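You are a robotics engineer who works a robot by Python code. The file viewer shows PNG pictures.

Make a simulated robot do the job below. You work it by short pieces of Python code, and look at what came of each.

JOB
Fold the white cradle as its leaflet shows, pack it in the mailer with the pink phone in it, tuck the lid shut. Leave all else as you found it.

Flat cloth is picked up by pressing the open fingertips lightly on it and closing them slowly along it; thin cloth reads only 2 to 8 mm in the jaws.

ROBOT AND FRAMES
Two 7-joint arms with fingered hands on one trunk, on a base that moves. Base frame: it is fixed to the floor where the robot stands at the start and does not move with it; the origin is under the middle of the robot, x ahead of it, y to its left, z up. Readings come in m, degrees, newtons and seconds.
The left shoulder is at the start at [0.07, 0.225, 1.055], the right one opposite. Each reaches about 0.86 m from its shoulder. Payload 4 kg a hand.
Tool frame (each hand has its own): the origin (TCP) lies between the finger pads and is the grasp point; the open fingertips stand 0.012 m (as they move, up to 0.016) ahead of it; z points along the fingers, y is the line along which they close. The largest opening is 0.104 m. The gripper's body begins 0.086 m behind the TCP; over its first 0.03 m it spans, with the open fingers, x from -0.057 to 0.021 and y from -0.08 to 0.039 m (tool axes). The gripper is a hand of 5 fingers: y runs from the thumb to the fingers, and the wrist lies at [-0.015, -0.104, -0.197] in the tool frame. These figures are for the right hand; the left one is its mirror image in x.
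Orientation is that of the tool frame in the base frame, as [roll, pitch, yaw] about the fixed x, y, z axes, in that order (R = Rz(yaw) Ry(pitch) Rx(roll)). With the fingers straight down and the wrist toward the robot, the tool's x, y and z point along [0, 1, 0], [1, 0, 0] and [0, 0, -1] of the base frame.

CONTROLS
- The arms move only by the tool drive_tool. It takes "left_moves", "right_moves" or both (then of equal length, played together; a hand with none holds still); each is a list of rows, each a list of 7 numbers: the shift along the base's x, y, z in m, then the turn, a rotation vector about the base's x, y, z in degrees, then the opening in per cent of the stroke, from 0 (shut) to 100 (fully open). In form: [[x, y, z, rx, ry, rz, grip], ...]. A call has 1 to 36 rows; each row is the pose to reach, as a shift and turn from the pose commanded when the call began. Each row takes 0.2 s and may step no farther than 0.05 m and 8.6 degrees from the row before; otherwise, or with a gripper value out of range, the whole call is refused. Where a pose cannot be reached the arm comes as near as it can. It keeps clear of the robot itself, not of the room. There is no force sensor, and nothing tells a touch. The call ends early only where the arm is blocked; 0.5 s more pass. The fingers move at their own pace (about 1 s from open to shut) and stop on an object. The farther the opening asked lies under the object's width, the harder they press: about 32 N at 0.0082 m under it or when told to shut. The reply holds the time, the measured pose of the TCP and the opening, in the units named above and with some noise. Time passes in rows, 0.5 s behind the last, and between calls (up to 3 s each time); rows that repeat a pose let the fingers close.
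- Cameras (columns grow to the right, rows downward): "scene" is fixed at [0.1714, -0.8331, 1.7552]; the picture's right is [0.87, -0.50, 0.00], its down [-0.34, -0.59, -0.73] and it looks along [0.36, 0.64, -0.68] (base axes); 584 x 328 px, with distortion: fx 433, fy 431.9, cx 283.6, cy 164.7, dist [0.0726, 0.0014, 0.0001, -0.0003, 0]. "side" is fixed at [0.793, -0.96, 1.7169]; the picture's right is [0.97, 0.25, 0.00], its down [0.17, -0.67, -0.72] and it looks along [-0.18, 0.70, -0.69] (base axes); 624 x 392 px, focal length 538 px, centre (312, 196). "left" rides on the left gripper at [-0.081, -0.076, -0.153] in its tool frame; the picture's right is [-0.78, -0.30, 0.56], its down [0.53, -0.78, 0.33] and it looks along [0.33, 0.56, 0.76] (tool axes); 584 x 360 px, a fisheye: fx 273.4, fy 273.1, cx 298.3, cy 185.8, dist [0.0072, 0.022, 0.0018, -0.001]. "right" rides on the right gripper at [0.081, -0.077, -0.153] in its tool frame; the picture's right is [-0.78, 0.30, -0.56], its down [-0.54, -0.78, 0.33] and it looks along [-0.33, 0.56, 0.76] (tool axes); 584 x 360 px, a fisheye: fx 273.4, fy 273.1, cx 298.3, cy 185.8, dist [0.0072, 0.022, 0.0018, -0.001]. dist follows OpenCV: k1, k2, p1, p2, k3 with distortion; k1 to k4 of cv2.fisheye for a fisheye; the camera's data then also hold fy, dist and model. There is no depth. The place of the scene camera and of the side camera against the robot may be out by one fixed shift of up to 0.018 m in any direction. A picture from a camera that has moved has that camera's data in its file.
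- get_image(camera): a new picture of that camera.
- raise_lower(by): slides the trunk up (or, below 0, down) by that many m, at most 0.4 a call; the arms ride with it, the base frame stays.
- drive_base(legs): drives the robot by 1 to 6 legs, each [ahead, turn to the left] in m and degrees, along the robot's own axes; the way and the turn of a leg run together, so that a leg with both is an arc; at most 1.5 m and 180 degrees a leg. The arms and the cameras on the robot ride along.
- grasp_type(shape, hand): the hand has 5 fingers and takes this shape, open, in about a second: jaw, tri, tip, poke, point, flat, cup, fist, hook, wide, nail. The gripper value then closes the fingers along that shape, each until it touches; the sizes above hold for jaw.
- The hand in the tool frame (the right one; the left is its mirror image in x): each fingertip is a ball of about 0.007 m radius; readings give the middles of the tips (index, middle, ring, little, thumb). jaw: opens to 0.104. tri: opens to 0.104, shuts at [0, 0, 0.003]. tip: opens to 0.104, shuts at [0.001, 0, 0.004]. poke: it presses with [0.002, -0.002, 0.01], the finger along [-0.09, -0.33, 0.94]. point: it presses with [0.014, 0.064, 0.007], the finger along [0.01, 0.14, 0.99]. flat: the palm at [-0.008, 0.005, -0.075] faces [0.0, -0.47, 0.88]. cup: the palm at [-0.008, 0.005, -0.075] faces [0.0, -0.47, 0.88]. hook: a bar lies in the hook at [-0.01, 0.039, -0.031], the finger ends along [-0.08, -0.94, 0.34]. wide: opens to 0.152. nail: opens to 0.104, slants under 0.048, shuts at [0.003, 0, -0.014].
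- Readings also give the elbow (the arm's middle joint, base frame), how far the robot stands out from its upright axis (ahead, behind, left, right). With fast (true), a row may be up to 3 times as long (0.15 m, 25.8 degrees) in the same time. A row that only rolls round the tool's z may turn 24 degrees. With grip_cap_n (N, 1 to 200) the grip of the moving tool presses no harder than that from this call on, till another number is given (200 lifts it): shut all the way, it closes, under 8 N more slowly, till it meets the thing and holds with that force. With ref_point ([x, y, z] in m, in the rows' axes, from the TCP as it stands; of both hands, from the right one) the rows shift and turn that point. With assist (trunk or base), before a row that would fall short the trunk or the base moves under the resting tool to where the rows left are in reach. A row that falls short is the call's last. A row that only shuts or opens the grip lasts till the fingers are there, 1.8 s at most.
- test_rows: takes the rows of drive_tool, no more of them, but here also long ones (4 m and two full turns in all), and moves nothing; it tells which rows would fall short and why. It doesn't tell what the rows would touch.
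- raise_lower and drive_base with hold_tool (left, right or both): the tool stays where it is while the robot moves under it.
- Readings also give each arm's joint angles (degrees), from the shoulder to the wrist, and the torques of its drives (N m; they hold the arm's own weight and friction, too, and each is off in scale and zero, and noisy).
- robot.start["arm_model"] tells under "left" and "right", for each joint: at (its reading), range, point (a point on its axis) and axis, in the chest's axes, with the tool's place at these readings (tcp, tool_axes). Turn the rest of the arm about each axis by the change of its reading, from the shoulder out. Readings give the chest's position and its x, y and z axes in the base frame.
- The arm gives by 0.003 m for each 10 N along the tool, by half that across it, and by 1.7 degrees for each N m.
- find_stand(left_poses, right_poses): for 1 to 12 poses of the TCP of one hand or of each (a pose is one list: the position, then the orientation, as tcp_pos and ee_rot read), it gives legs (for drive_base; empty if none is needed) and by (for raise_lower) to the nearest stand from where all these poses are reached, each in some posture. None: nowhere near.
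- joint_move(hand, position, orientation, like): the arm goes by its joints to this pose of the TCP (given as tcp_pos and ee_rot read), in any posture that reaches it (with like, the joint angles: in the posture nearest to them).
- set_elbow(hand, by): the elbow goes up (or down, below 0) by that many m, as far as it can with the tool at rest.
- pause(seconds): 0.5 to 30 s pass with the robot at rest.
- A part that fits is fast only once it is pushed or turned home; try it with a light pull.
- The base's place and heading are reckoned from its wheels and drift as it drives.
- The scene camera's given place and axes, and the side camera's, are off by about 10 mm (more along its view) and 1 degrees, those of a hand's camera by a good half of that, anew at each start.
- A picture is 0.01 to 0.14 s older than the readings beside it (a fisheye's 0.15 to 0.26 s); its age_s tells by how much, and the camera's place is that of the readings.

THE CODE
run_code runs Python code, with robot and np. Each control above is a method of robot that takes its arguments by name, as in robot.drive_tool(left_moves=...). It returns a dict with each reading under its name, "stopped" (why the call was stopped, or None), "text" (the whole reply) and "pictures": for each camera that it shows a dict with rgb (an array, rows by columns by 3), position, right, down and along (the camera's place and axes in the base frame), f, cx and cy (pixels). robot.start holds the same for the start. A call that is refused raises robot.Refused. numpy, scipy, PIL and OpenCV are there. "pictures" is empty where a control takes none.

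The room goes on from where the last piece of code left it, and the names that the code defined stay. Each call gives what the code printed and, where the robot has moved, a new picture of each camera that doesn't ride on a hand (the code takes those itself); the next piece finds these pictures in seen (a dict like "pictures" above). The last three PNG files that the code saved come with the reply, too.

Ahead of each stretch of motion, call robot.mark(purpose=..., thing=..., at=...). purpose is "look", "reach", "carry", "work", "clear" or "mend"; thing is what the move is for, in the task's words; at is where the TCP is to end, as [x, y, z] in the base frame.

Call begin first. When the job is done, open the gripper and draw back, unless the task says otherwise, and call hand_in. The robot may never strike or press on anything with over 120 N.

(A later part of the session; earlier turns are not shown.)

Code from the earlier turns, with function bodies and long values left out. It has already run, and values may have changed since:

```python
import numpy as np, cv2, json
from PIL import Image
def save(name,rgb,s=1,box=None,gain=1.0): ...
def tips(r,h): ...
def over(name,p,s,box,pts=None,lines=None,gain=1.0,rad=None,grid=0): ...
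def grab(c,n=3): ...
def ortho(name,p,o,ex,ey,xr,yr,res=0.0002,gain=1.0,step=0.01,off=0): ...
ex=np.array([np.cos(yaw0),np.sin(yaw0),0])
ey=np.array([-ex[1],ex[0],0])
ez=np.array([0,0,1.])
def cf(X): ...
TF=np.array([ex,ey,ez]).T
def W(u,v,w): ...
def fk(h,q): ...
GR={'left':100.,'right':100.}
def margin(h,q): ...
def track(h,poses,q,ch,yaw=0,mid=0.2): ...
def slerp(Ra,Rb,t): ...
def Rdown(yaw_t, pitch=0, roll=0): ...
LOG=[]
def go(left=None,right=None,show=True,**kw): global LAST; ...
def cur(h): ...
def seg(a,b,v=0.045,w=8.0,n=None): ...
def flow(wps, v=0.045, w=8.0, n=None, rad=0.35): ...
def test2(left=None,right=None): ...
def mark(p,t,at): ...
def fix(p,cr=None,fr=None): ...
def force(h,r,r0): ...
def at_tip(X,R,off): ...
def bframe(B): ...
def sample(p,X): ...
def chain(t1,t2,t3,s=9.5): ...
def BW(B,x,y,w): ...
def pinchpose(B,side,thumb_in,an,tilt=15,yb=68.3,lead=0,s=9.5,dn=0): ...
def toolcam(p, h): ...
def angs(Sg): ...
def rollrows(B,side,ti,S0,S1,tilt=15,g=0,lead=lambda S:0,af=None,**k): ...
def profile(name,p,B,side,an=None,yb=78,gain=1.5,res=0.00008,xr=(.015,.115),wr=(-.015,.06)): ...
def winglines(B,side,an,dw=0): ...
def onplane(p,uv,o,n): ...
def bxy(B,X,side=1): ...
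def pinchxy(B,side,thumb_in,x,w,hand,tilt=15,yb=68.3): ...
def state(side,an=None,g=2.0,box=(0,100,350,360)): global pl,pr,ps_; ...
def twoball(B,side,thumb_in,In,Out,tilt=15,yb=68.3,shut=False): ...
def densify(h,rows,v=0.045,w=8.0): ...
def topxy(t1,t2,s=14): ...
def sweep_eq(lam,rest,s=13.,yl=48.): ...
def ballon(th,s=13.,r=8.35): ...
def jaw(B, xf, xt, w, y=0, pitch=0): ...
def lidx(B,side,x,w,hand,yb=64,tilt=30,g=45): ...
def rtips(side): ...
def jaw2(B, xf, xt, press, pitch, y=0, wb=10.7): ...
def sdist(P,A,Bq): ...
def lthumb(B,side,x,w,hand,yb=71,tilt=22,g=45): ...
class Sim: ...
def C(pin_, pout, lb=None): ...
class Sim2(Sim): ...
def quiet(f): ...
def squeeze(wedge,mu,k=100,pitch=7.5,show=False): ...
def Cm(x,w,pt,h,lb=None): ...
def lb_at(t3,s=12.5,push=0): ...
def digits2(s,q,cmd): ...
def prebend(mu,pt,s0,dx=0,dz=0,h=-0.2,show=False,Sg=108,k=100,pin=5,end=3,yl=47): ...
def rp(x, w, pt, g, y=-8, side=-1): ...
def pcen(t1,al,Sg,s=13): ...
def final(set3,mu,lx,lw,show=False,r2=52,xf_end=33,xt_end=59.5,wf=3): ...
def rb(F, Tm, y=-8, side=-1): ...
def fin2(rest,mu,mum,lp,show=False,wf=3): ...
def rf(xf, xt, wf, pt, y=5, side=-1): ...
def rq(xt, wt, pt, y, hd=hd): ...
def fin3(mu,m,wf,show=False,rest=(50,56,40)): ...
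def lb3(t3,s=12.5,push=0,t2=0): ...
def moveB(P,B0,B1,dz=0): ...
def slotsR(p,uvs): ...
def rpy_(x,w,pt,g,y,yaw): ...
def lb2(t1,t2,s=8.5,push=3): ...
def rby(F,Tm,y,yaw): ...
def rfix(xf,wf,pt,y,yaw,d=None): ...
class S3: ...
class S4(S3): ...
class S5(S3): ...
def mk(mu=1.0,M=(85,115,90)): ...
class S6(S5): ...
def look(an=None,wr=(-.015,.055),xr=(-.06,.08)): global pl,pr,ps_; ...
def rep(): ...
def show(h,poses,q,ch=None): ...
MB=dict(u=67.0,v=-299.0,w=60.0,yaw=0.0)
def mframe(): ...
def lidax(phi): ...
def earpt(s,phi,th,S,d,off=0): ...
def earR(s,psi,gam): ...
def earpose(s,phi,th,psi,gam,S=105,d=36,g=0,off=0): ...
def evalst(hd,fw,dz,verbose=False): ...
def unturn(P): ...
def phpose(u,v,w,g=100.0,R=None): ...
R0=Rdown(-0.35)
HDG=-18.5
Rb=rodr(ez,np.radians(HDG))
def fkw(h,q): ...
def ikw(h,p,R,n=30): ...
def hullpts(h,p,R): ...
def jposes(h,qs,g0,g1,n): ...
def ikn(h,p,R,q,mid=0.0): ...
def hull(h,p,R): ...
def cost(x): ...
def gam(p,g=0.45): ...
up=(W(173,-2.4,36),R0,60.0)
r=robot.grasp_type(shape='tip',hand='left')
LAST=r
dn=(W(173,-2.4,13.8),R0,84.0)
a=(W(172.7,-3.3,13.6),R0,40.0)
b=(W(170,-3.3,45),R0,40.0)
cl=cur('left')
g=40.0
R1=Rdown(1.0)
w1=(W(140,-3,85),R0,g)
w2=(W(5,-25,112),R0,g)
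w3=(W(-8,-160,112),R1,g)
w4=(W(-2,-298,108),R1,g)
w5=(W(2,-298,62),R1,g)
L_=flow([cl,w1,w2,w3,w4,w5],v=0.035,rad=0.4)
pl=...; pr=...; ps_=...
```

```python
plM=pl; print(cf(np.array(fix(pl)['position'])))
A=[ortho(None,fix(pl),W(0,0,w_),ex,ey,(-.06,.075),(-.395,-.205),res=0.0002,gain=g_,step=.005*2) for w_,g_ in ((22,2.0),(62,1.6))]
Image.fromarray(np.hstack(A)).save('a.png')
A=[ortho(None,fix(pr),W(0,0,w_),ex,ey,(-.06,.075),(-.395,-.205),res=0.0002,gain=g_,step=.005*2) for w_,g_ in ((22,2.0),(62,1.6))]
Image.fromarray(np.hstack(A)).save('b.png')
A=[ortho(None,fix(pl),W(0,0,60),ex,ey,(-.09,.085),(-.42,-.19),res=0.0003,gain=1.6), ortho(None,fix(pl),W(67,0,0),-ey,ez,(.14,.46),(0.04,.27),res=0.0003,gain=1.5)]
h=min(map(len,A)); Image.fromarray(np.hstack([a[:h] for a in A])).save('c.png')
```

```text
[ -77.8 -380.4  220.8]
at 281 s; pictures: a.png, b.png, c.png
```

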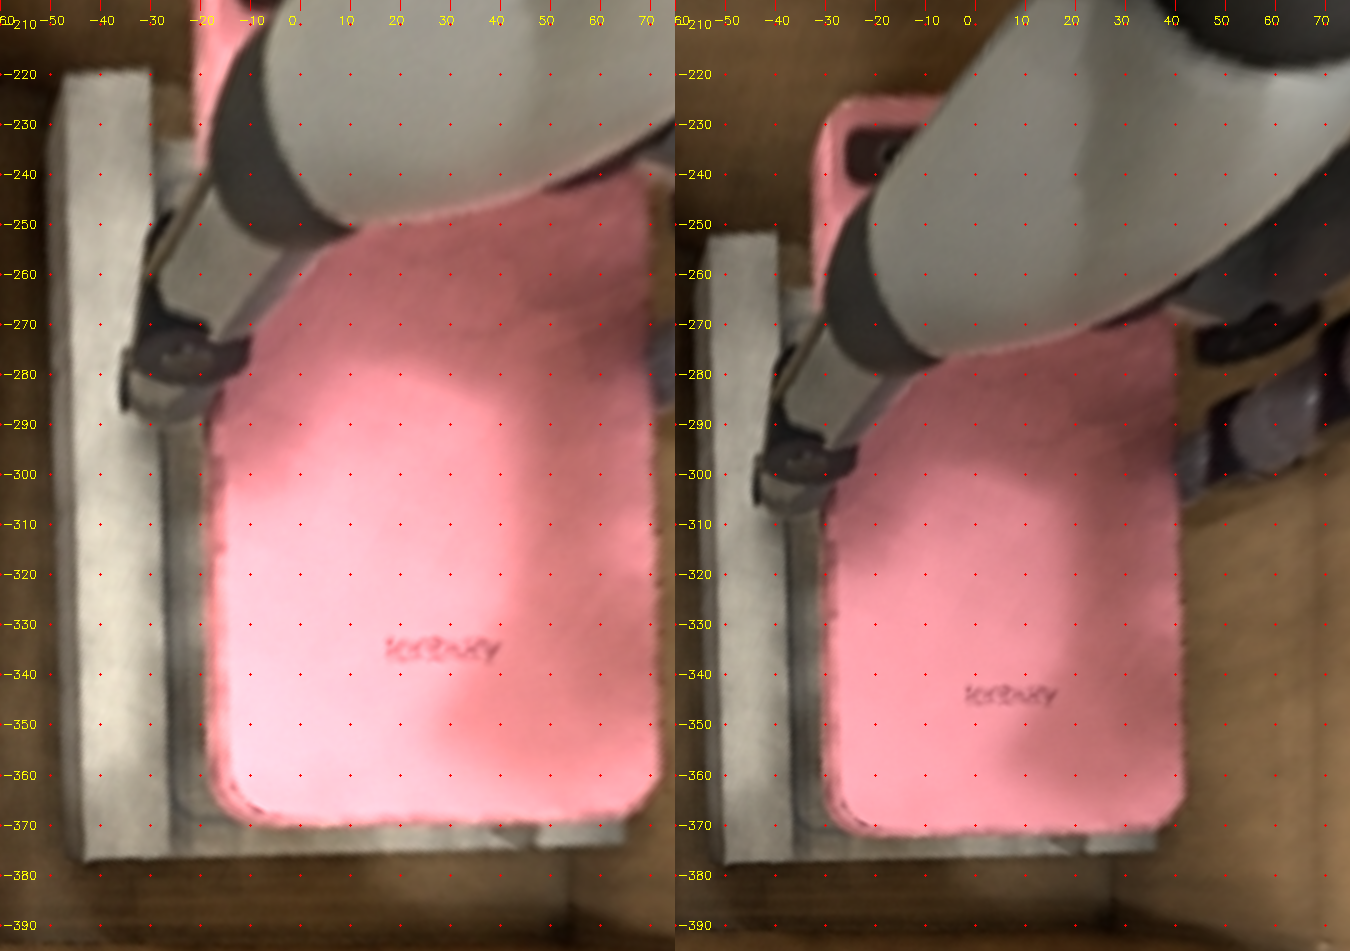

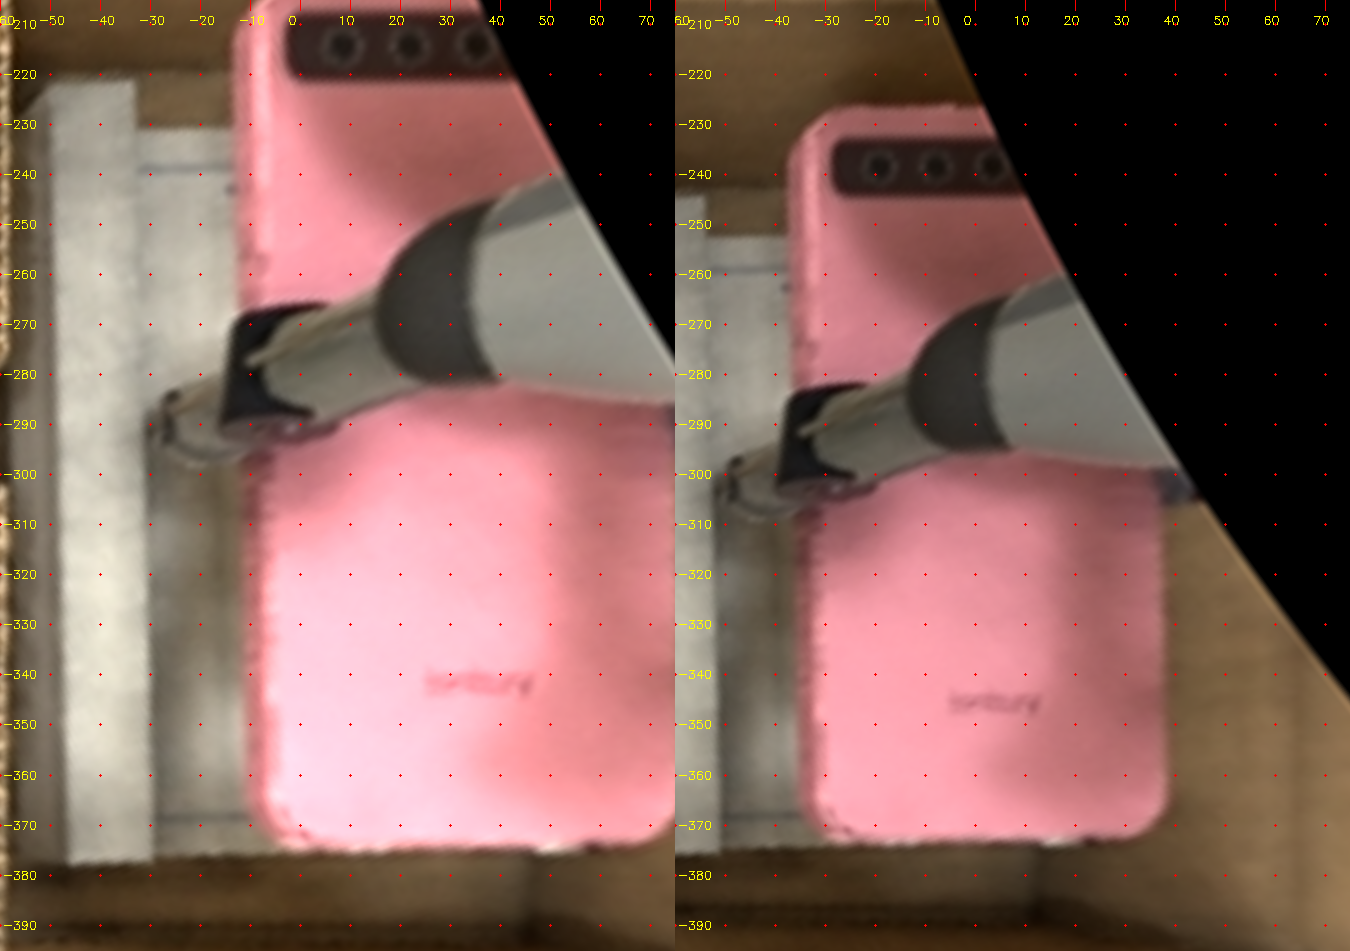

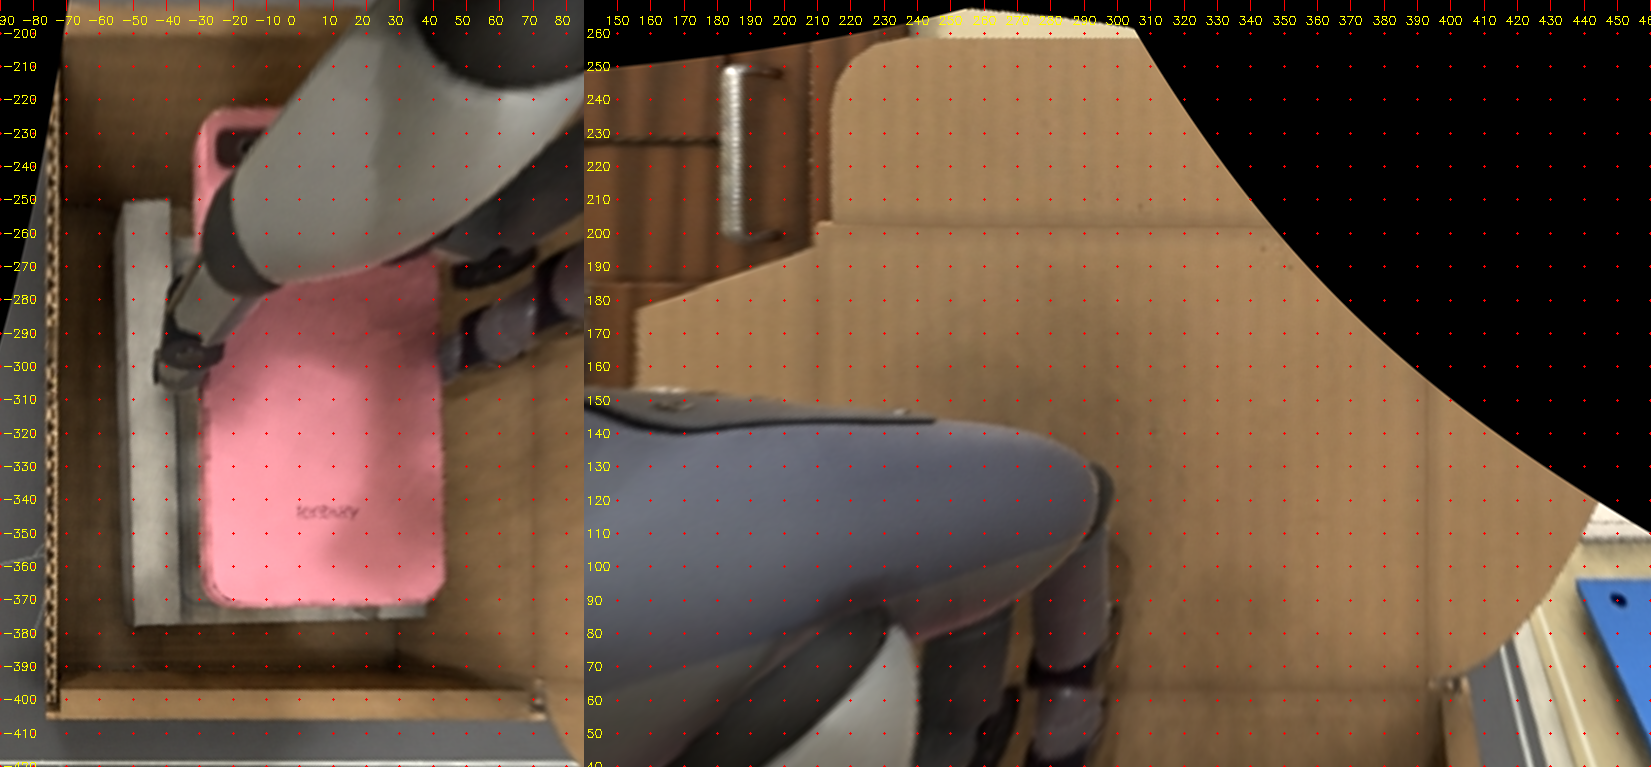

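```python
cl=cur('left'); R1=Rdown(1.15)
w5=(W(4.3,-298.2,46),R1,40.0); w6=(W(4.3,-298.2,35.0),R1,40.0)
L_=seg(cl,w5,n=2)+seg(w5,w6,n=2)
r_before=LAST
go(left=L_); print(LAST['left_fingertips'],force2 if 'force2' in globals() else '')
def forcew(h,r,r0): return np.round(TF.T@(Rb@(TF@force(h,r,r0))),1)
print(forcew('left',LAST,r_before))
pl=grab('left',4); ps_=grab('side',4); pr=grab('right',4)
A=[ortho(None,fix(pl),W(0,0,w_),ex,ey,(-.06,.075),(-.395,-.205),res=0.0002,gain=g_,step=.01) for w_,g_ in ((23.5,2.0),(32,2.0))]
Image.fromarray(np.hstack(A)).save('a.png')
over('b.png',fix(pr),4,(10,0,310,180),None,gain=1.5)
save('c.png',ps_['rgb'],9,(265,170,365,290))
```

```text
NOTE ["left joints allow a turn about the tool's z of: [140.0, -60.0]"]
t 282.9 stopped None chest z 1.0555
left T [   4.5 -297.5   35.6] err [0.2 0.7 0.6] rot err 0.0 gap 0.081 q [103.8, 4.2, -114.0, 76.3, 71.6, -76.7, 102.6] tq [17.26, 3.13, 5.75, -1.8, -0.31, -0.22, 0.05]
    tips [[43.6, -295.5, 29.0], [1.4, -288.4, 94.6], [-0.4, -272.6, 102.1], [-0.7, -260.7, 106.0], [-36.1, -300.8, 32.0]]
[[0.0013, 0.0392, 0.0066], [0.0092, -0.0029, -0.059], [0.025, -0.0044, -0.0665], [0.0369, -0.0045, -0.0704], [-0.0025, -0.0406, 0.0036]] 
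[-1.5  1.2 -0.7]
at 283 s; pictures: scene, side, a.png, b.png, c.png
```

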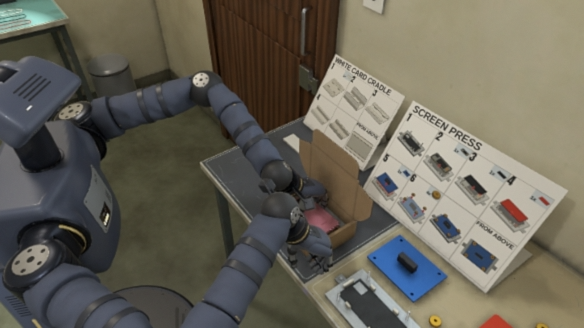

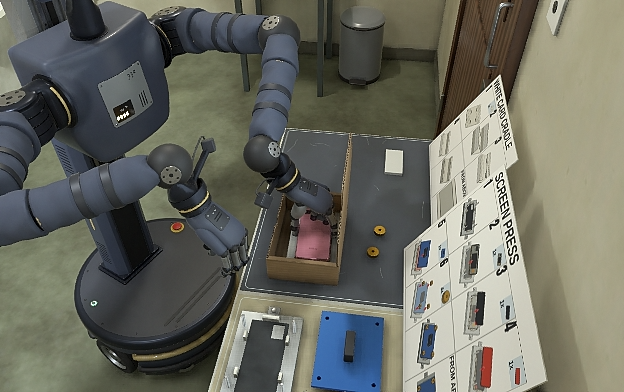

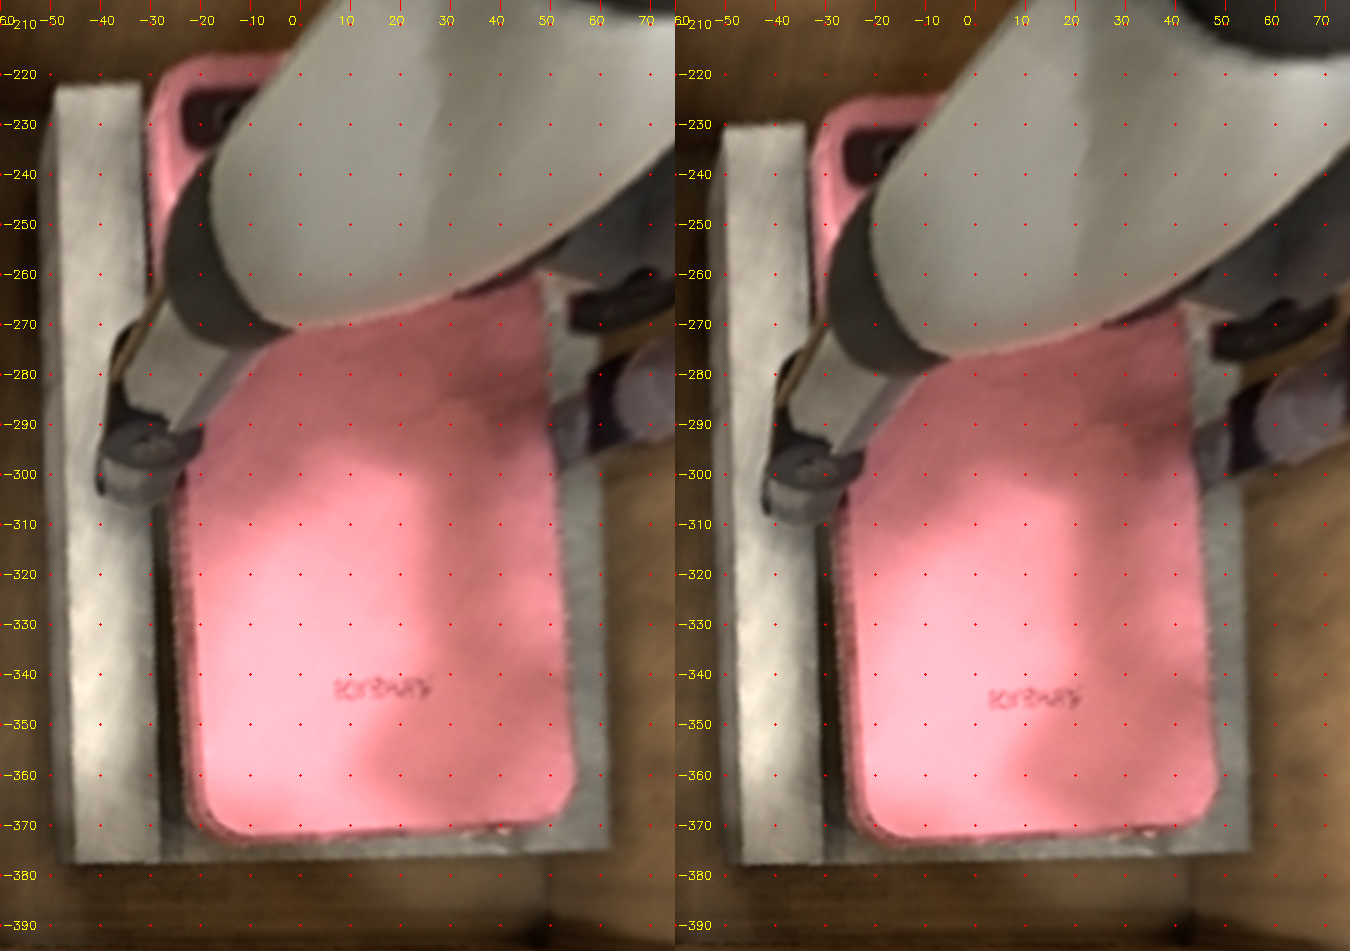

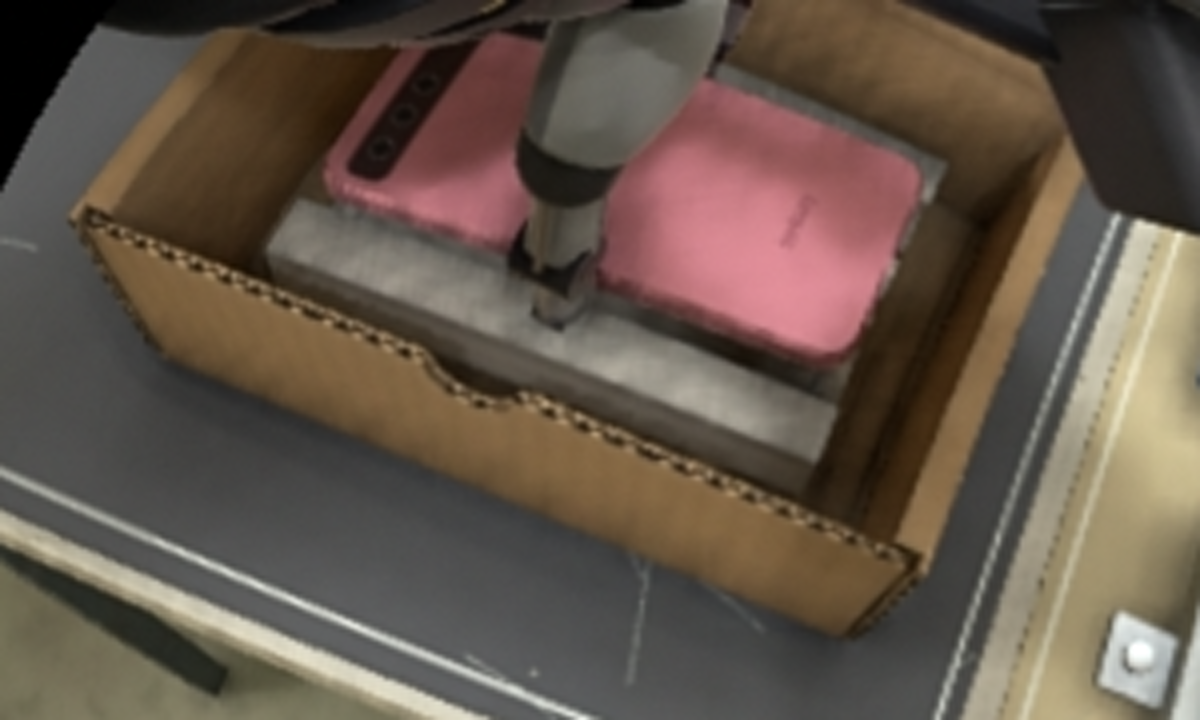

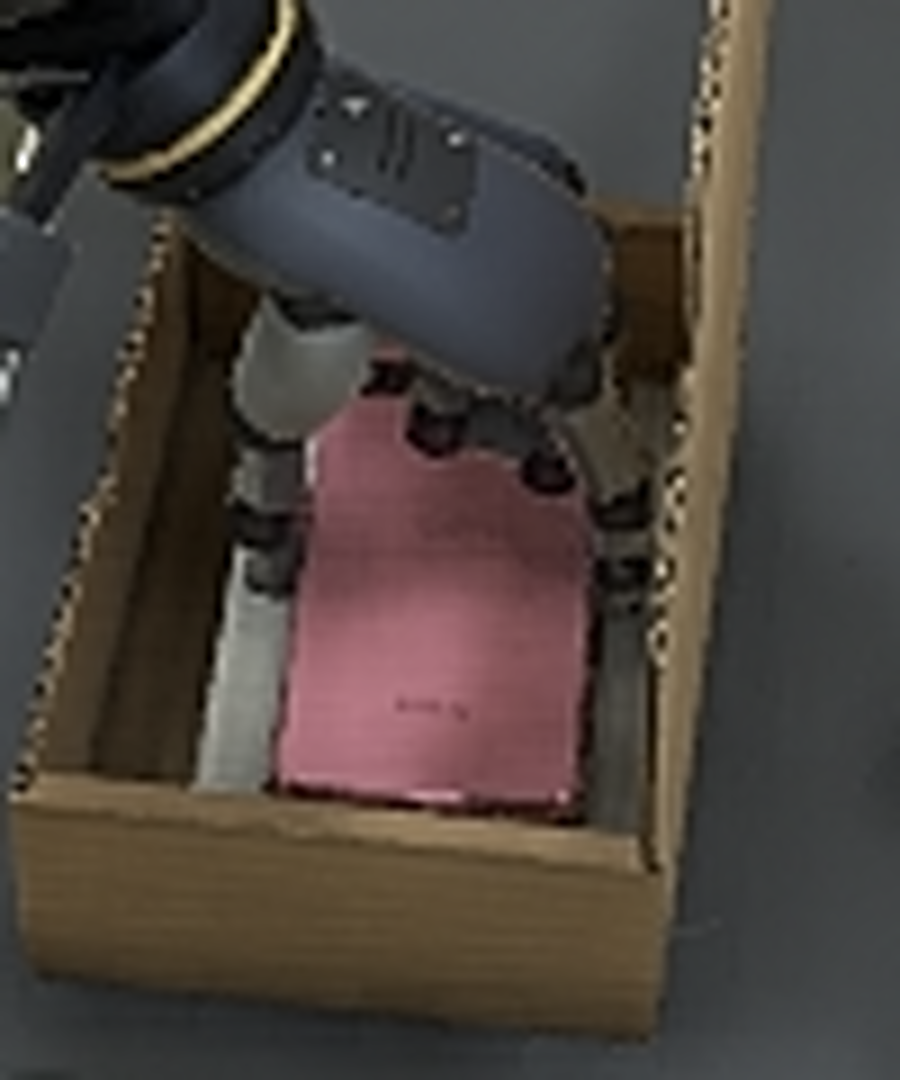

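```python
R1=Rdown(-0.8,1.2)
w6=(W(3.4,-298.2,34.6),R1,40.0)
go(left=[w6],grip_cap_n=8); print(LAST['left_fingertips'])
print(forcew('left',LAST,r_before))
def lookp():
    global pl,pr,ps_
    pl=grab('left',4); ps_=grab('side',4); pr=grab('right',4)
    A=[ortho(None,fix(pl),W(0,0,w_),ex,ey,(-.06,.075),(-.395,-.205),res=0.0002,gain=g_,step=.01) for w_,g_ in ((23.5,2.0),(32,2.0))]
    Image.fromarray(np.hstack(A)).save('a.png')
    over('b.png',fix(pr),4,(10,0,310,180),None,gain=1.5)
    save('c.png',ps_['rgb'],9,(265,170,365,290))
lookp()
```

```text
NOTE ["left joints allow a turn about the tool's z of: [140.0, -60.0]"]
t 283.5 stopped None chest z 1.0555
left T [   4.2 -297.3   36.1] err [0.8 0.9 1.5] rot err 0.3 gap 0.0828 q [104.1, 4.9, -114.2, 78.0, 70.2, -75.7, 102.5] tq [15.67, 2.77, 5.3, -2.05, -0.25, -0.25, -0.17]
    tips [[45.5, -297.8, 32.2], [1.4, -288.1, 97.4], [-0.0, -272.1, 102.2], [-1.0, -260.1, 106.3], [-37.1, -298.0, 30.9]]
[[0.0001, 0.0412, 0.0046], [0.009, -0.0019, -0.0614], [0.0249, -0.0034, -0.0662], [0.0369, -0.0045, -0.0704], [-0.0012, -0.0414, 0.0045]]
[-1.1  1.7 -2.7]
at 283 s; pictures: scene, side, a.png, b.png, c.png
```

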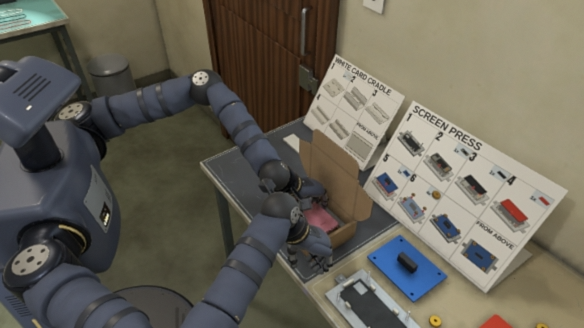

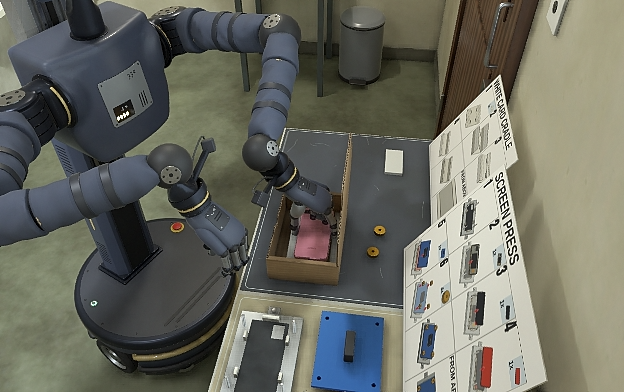

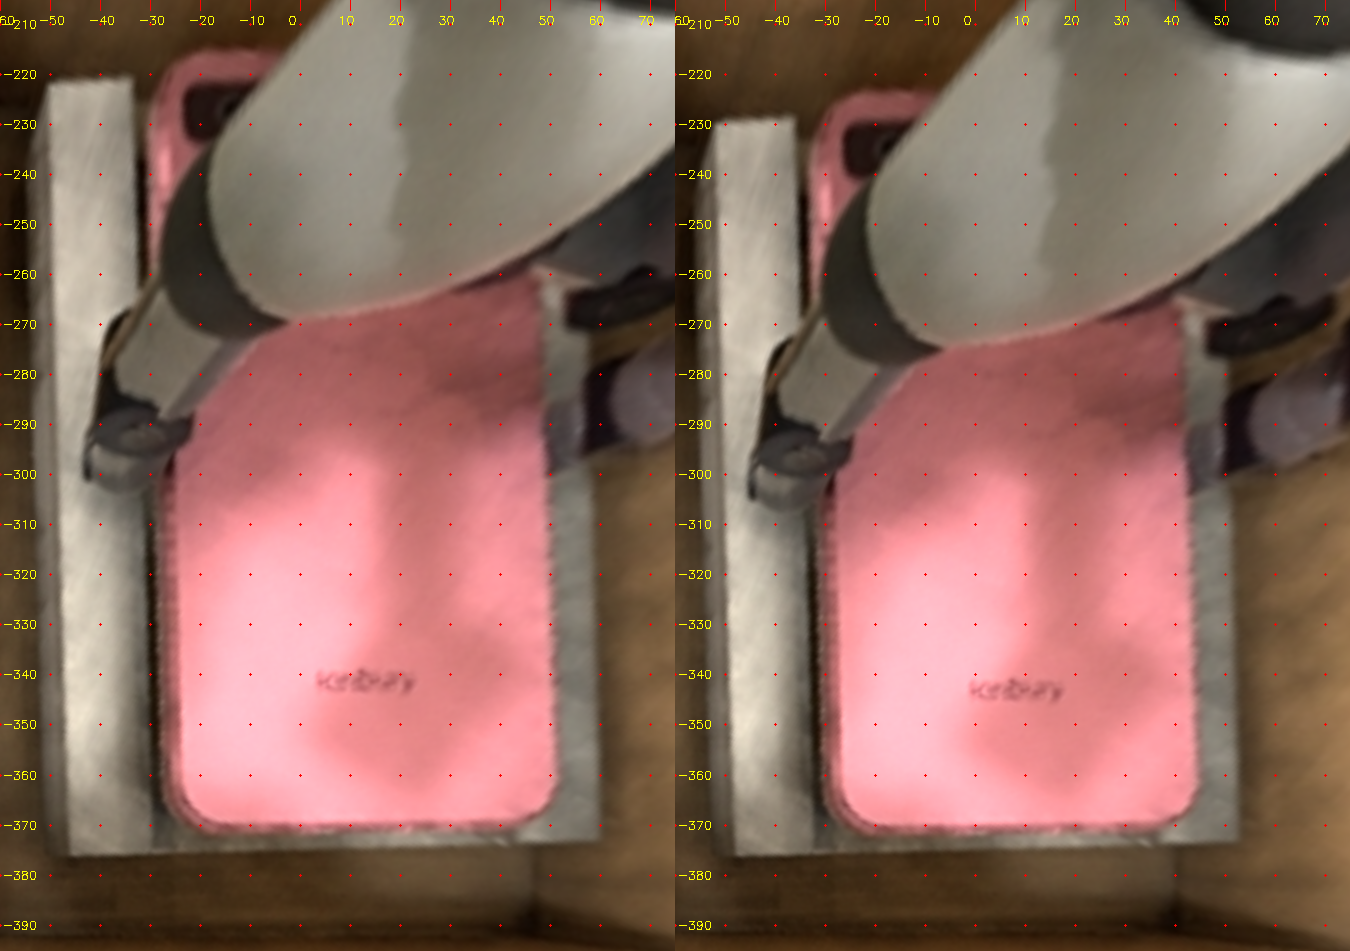

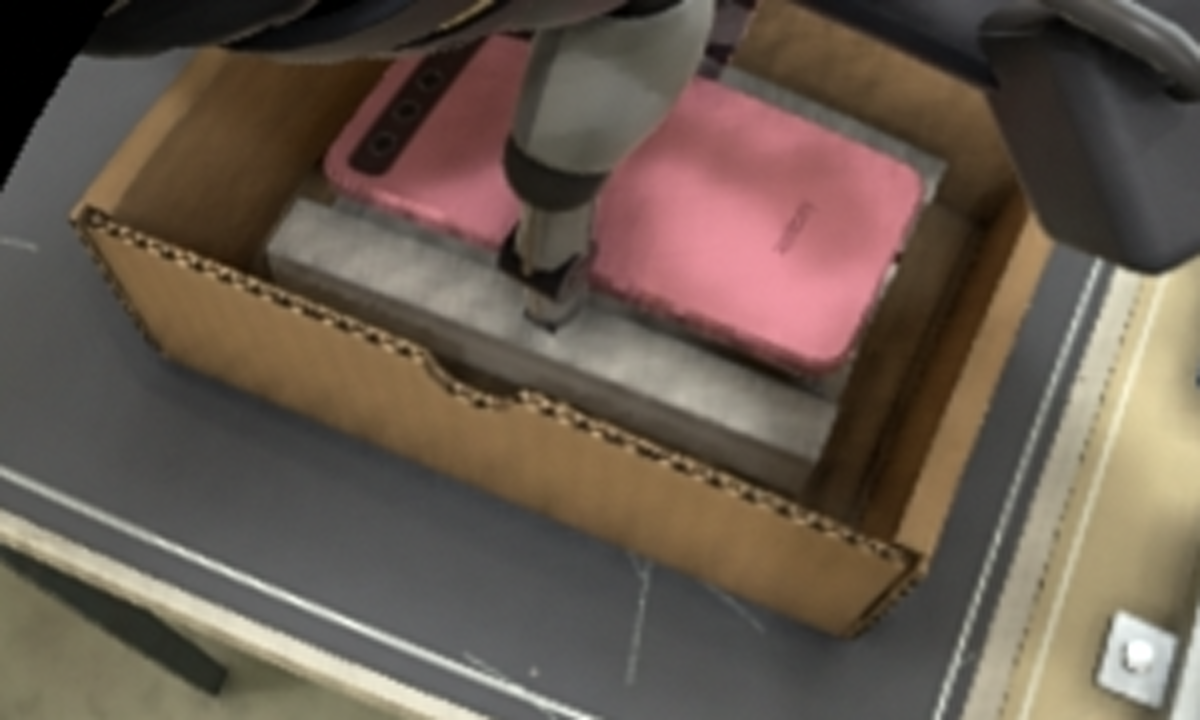

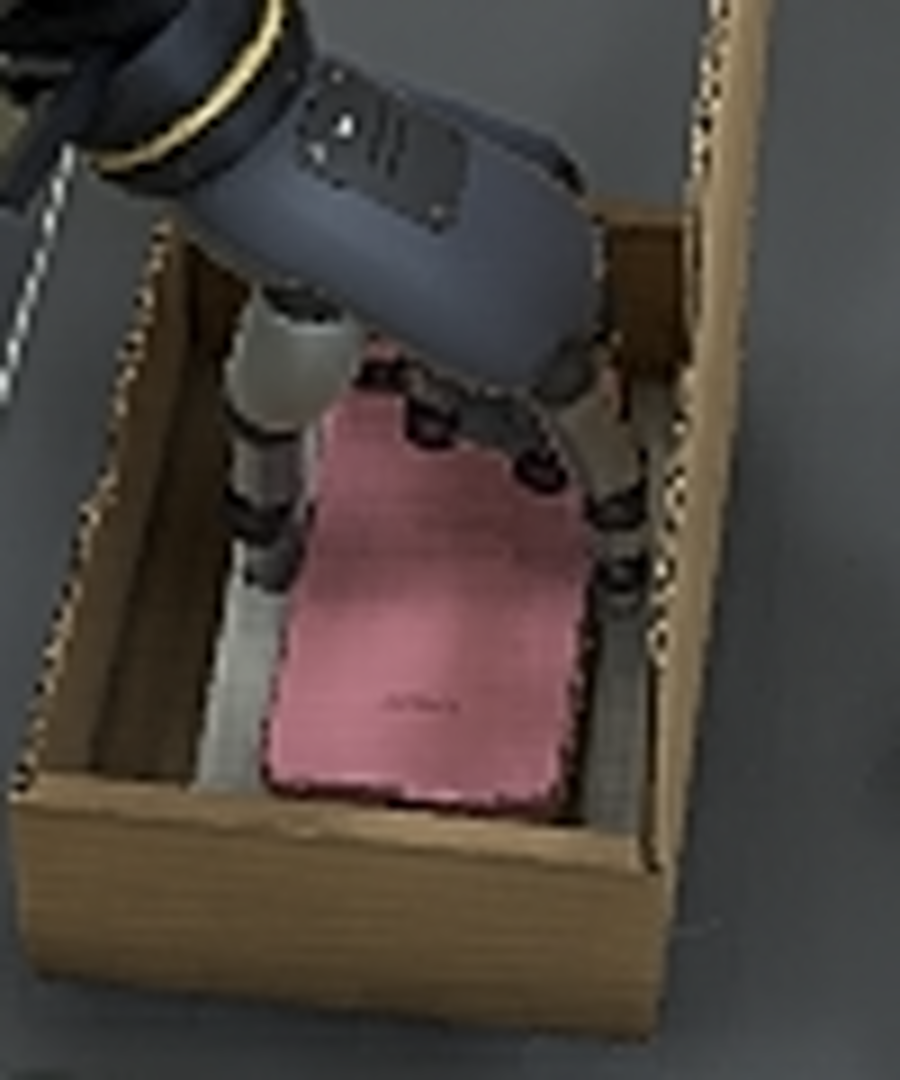

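```python
w7=(W(3.6,-298.2,34.3),R1,60.0)
go(left=[w7],grip_cap_n=1.2); print(LAST['left_fingertips'])
print(forcew('left',LAST,r_before)); lookp()
```

```text
NOTE ["left joints allow a turn about the tool's z of: [140.0, -60.0]"]
t 284.2 stopped None chest z 1.0555
left T [   2.2 -297.9   34.5] err [-1.4  0.3  0.2] rot err 0.3 gap 0.0723 q [104.1, 4.9, -114.2, 78.2, 70.1, -75.7, 102.6] tq [16.17, 2.34, 5.3, -1.97, -0.46, -0.13, -0.02]
    tips [[44.5, -299.5, 30.9], [-1.1, -289.0, 90.4], [-3.7, -272.2, 97.5], [-4.8, -261.4, 103.4], [-40.3, -296.8, 31.1]]
[[-0.001, 0.0422, 0.0043], [0.0087, -0.0025, -0.056], [0.0254, -0.0052, -0.0632], [0.0362, -0.0063, -0.0691], [0.0005, -0.0426, 0.0027]]
[-0.4  0.7 -2.5]
at 289 s; pictures: scene, side, a.png, b.png, c.png
```

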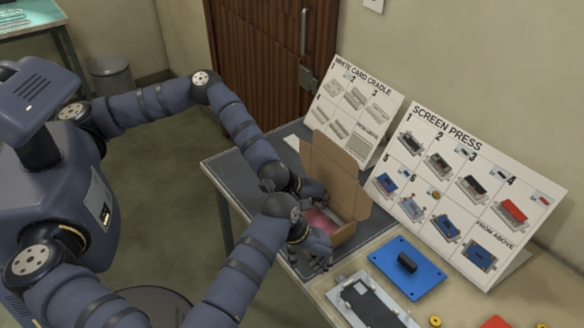

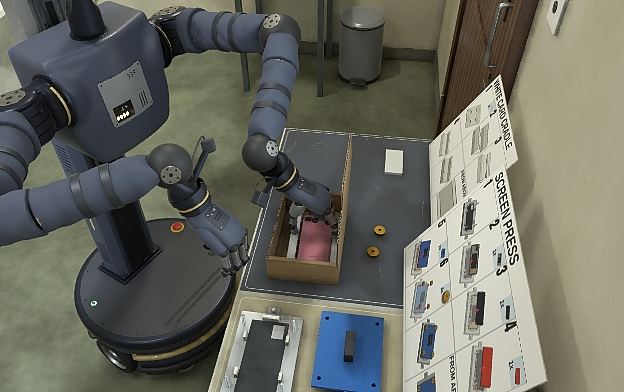

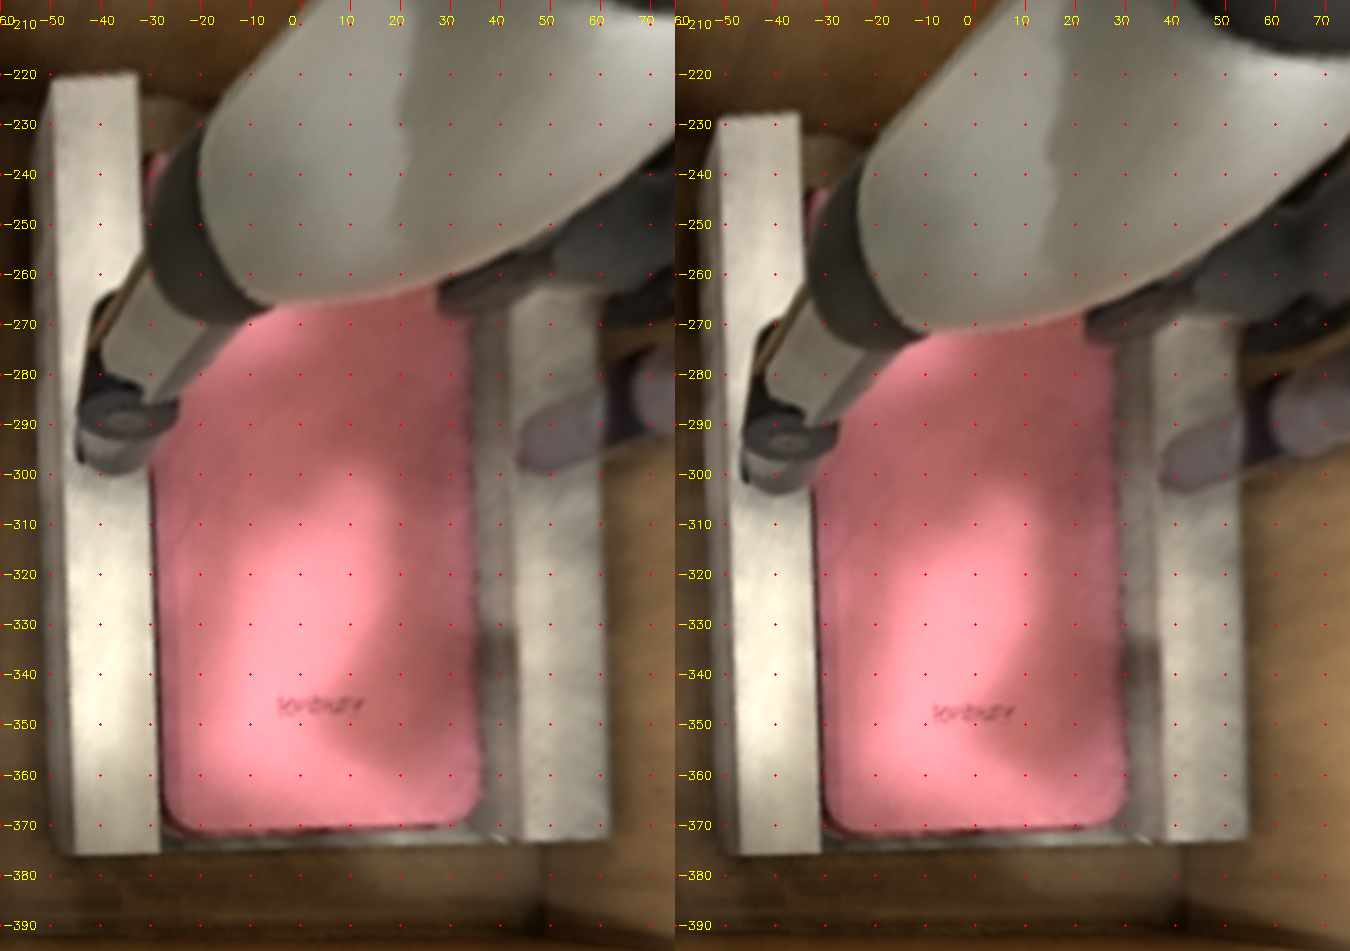

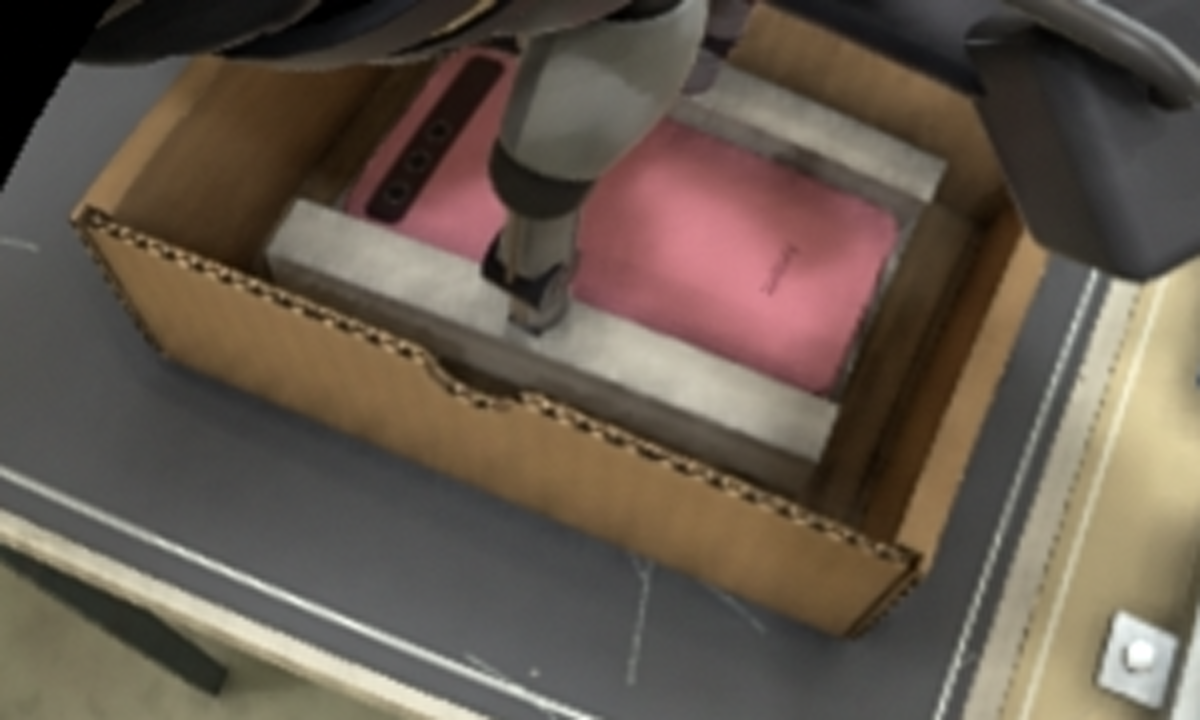

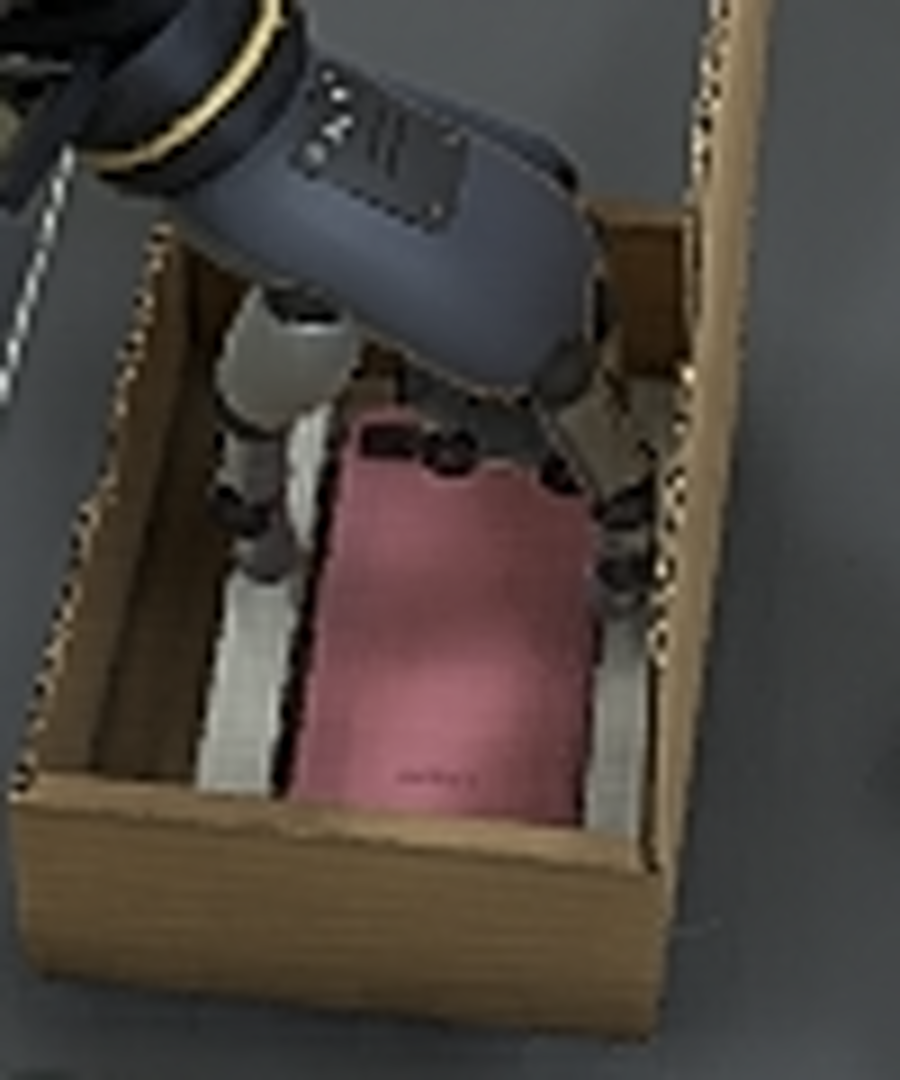

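```python
MB.update(u=68.5,v=-300.7,w=61.5,yaw=0.0); LL=140.0
def flappt(phi,beta,d,off=0,dv=0):
    o,a,b=mframe(); es,en=lidax(phi); t=np.radians(beta)
    return o+(LL*es+d*(np.cos(t)*es+np.sin(t)*en)+off*(np.sin(t)*es-np.cos(t)*en)+dv*b)/1000
def lidpt(phi,S,off=0,dv=0):
    o,a,b=mframe(); es,en=lidax(phi); return o+(S*es-off*en+dv*b)/1000
def mid2pose(X,R,g): return (X-R@np.array([0,0,.0035]),R,g)
def flappose(beta,pitch,g=0,d=44,off=0,phi=90): return mid2pose(flappt(phi,beta,d,off),Rdown(MB['yaw'],pitch),g)
ch=np.array(LAST['chest position']); ql=np.array(LAST['left_joint angles']); qr=np.array(LAST['right_joint angles'])
def chk(h,P,q,step=1):
    tr=track(h,[p[:2] for p in P],q,ch,yaw=HDG)
    for i,(p,(qq,e)) in enumerate(zip(P,tr)):
        if i%step==0 or i==len(P)-1:
            H=hull(h,p[0],p[1]); pp,RR,Ps,As=fk(h,qq)
            print(h[0],cf(p[0]),np.round(qq),'e %.4f m %.0f'%(e,margin(h,qq)),'wrist',np.round(cf(ch+Rb@Ps[5])),'elbow',np.round(cf(ch+Rb@Ps[3])))
    return tr[-1][0]
RP=[cur('right'),flappose(0,10,45,d=90),flappose(0,10),flappose(20,35),flappose(50,60),flappose(90,85),flappose(120,92),flappose(80,75,30,d=85)]
RP+=[earpose(-1,90,0,30,0,d=75),earpose(-1,90,0,30,0),earpose(-1,90,30,45,0),earpose(-1,72,65,60,4),earpose(-1,66,104,62,5),earpose(-1,46,104,62,10)]
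RP+=[(W(-75,-340,180),Rdown(10,30),45),(W(-40,-305,152),Rdown(0,0),45),(W(-48,-305,107),Rdown(0,38),30),(W(-78,-305,60),Rdown(0,20),45)]
chk('right',RP,qr)
LP=[cur('left'),(W(-5,-295,125),Rdown(-1,5),60),(W(-10,-190,165),slerp(Rdown(0,5),earR(1,30,0),.5),50),earpose(1,90,0,30,0,d=75),earpose(1,90,0,30,0),earpose(1,90,30,45,0),earpose(1,72,65,60,4),earpose(1,66,104,62,5),earpose(1,46,104,62,10)]
LP+=[(W(-30,-150,130),earR(1,50,20),40),(W(60,-170,110),slerp(earR(1,50,20),Rdown(-40,10),.6),10),(W(85,-270,45),Rdown(-40,10),10)]
chk('left',LP,ql)
```

```text
r [-150.2 -453.9  120.1] [ 99.  49. -87. 100.  82. -80.  40.] e 0.0000 m 35 wrist [-210. -456.  336.] elbow [-491. -578.  287.]
r [  67.9 -300.7  294.9] [108.  10. -79.  60.  78. -69.  28.] e 0.0000 m 33 wrist [ -69. -316.  471.] elbow [-334. -433.  358.]
r [  67.9 -300.7  248.9] [104.  13. -81.  66.  74. -66.  32.] e 0.0000 m 36 wrist [ -69. -316.  425.] elbow [-335. -448.  335.]
r [  51.4 -300.7  245.7] [ 98.  27. -83.  94.  40. -51.  61.] e 0.0000 m 50 wrist [-147. -316.  347.] elbow [-381. -513.  294.]
r [  31.8 -300.7  231.5] [ 78.  32. -77. 108.  -9. -48.  84.] e 0.0000 m 36 wrist [-191. -316.  240.] elbow [-409. -532.  194.]
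r [  21.  -300.7  201.8] [ 54.  28. -67. 101. -69. -43. 114.] e 0.0000 m 43 wrist [-185. -316.  115.] elbow [-434. -497.   79.]
r [  26.9 -300.7  179.4] [ 51.  25. -68.  92. -88. -48. 129.] e 0.0000 m 43 wrist [-167. -316.   68.] elbow [-430. -479.   62.]
r [ -18.6 -300.7  217.2] [ 54.  34. -64. 116. -41. -44.  90.] e 0.0000 m 28 wrist [-236. -316.  167.] elbow [-457. -521.   93.]
r [  66.8 -471.4  166.5] [  86.   36. -102.   56.   31.   31.  151.] e 0.0001 m 21 wrist [-122. -590.  152.] elbow [-420. -545.  226.]
r [  66.7 -432.4  166.5] [  86.   36. -103.   64.   39.   25.  142.] e 0.0001 m 30 wrist [-122. -551.  152.] elbow [-423. -546.  230.]
r [  48.  -427.1  166.5] [ 56.  38. -55.  85.  40. -10. 112.] e 0.0000 m 59 wrist [-165. -493.  152.] elbow [-470. -538.  111.]
r [   2.  -410.4  151.5] [ 33.  25. -27. 106.  10. -39. 116.] e 0.0000 m 38 wrist [-222. -419.  152.] elbow [-492. -463.    7.]
r [  -9.2 -386.3  143.5] [ 28.  20. -25. 110.   4. -45. 114.] e 0.0000 m 34 wrist [-233. -387.  148.] elbow [-493. -431.  -16.]
r [ -32.6 -386.3  113.3] [ 24.  21. -24. 114.   7. -49. 111.] e 0.0000 m 30 wrist [-255. -387.  137.] elbow [-516. -429.  -25.]
r [ -75. -340.  180.] [ 72.  46. -59. 118.  49. -55.  39.] e 0.0000 m 26 wrist [-259. -388.  299.] elbow [-484. -571.  188.]
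r [ -40. -305.  152.] [ 88.  25. -69.  93.  64. -82.  41.] e 0.0000 m 33 wrist [-144. -320.  349.] elbow [-370. -506.  246.]
r [ -48. -305.  107.] [ 65.  39. -71. 120.  10. -57.  66.] e 0.0000 m 24 wrist [-252. -320.  198.] elbow [-458. -546.  143.]
r [ -78. -305.   60.] [ 70.  39. -75. 119.  31. -65.  59.] e 0.0000 m 25 wrist [-244. -320.  210.] elbow [-449. -549.  164.]
l [   3.6 -298.2   34.3] [ 101.    6. -110.   78.   66.  -79.  101.] e 0.0000 m 29 wrist [-105. -282.  229.] elbow [-108.   19.  307.]
l [  -5. -295.  125.] [ 109.    7. -105.   82.   69.  -86.   99.] e 0.0000 m 29 wrist [-126. -278.  312.] elbow [-116.   30.  353.]
l [ -10. -190.  165.] [101.  42. -98. 126.  34. -82. 144.] e 0.0001 m 18 wrist [-170.  -79.  275.] elbow [-93. 221. 300.]
l [  66.7 -130.   166.5] [ 27.  37. -32. 123. -19. -58. 146.] e 0.0002 m 21 wrist [-122.  -11.  152.] elbow [-208.  255.   16.]
l [  66.8 -169.   166.5] [ 25.  23. -28. 119. -21. -56. 135.] e 0.0001 m 25 wrist [-122.  -50.  152.] elbow [-226.  188.  -19.]
l [  48.  -174.3  166.5] [ 22.   6. -29. 118. -45. -67. 132.] e 0.0000 m 26 wrist [-165. -109.  152.] elbow [-271.  106.  -47.]
l [   2.  -191.   151.5] [ 21.  -7. -37. 113. -67. -83. 135.] e 0.0000 m 16 wrist [-222. -183.  152.] elbow [-311.   38.  -47.]
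l [  -9.2 -215.1  143.5] [ 23. -10. -40. 108. -70. -87. 138.] e 0.0000 m 13 wrist [-233. -215.  148.] elbow [-312.   20.  -40.]
l [ -32.6 -215.1  113.3] [ 19. -11. -42. 109. -70. -90. 137.] e 0.0000 m 12 wrist [-255. -215.  137.] elbow [-334.   22.  -48.]
l [ -30. -150.  130.] [ 16.  -6. -30. 131. -47. -90. 118.] e 0.0000 m 13 wrist [-240. -103.  190.] elbow [-335.   55.  -59.]
l [  60. -170.  110.] [ 38.  22. -24. 115.  12. -81.  64.] e 0.0000 m 29 wrist [-85. -48. 228.] elbow [-177.  161.   18.]
l [  85. -270.   45.] [ 59.  16. -45.  82.  29. -74.  28.] e 0.0000 m 39 wrist [ -10. -170.  221.] elbow [-122.   92.   98.]
at 289 s; pictures: none, as the robot has not moved
```

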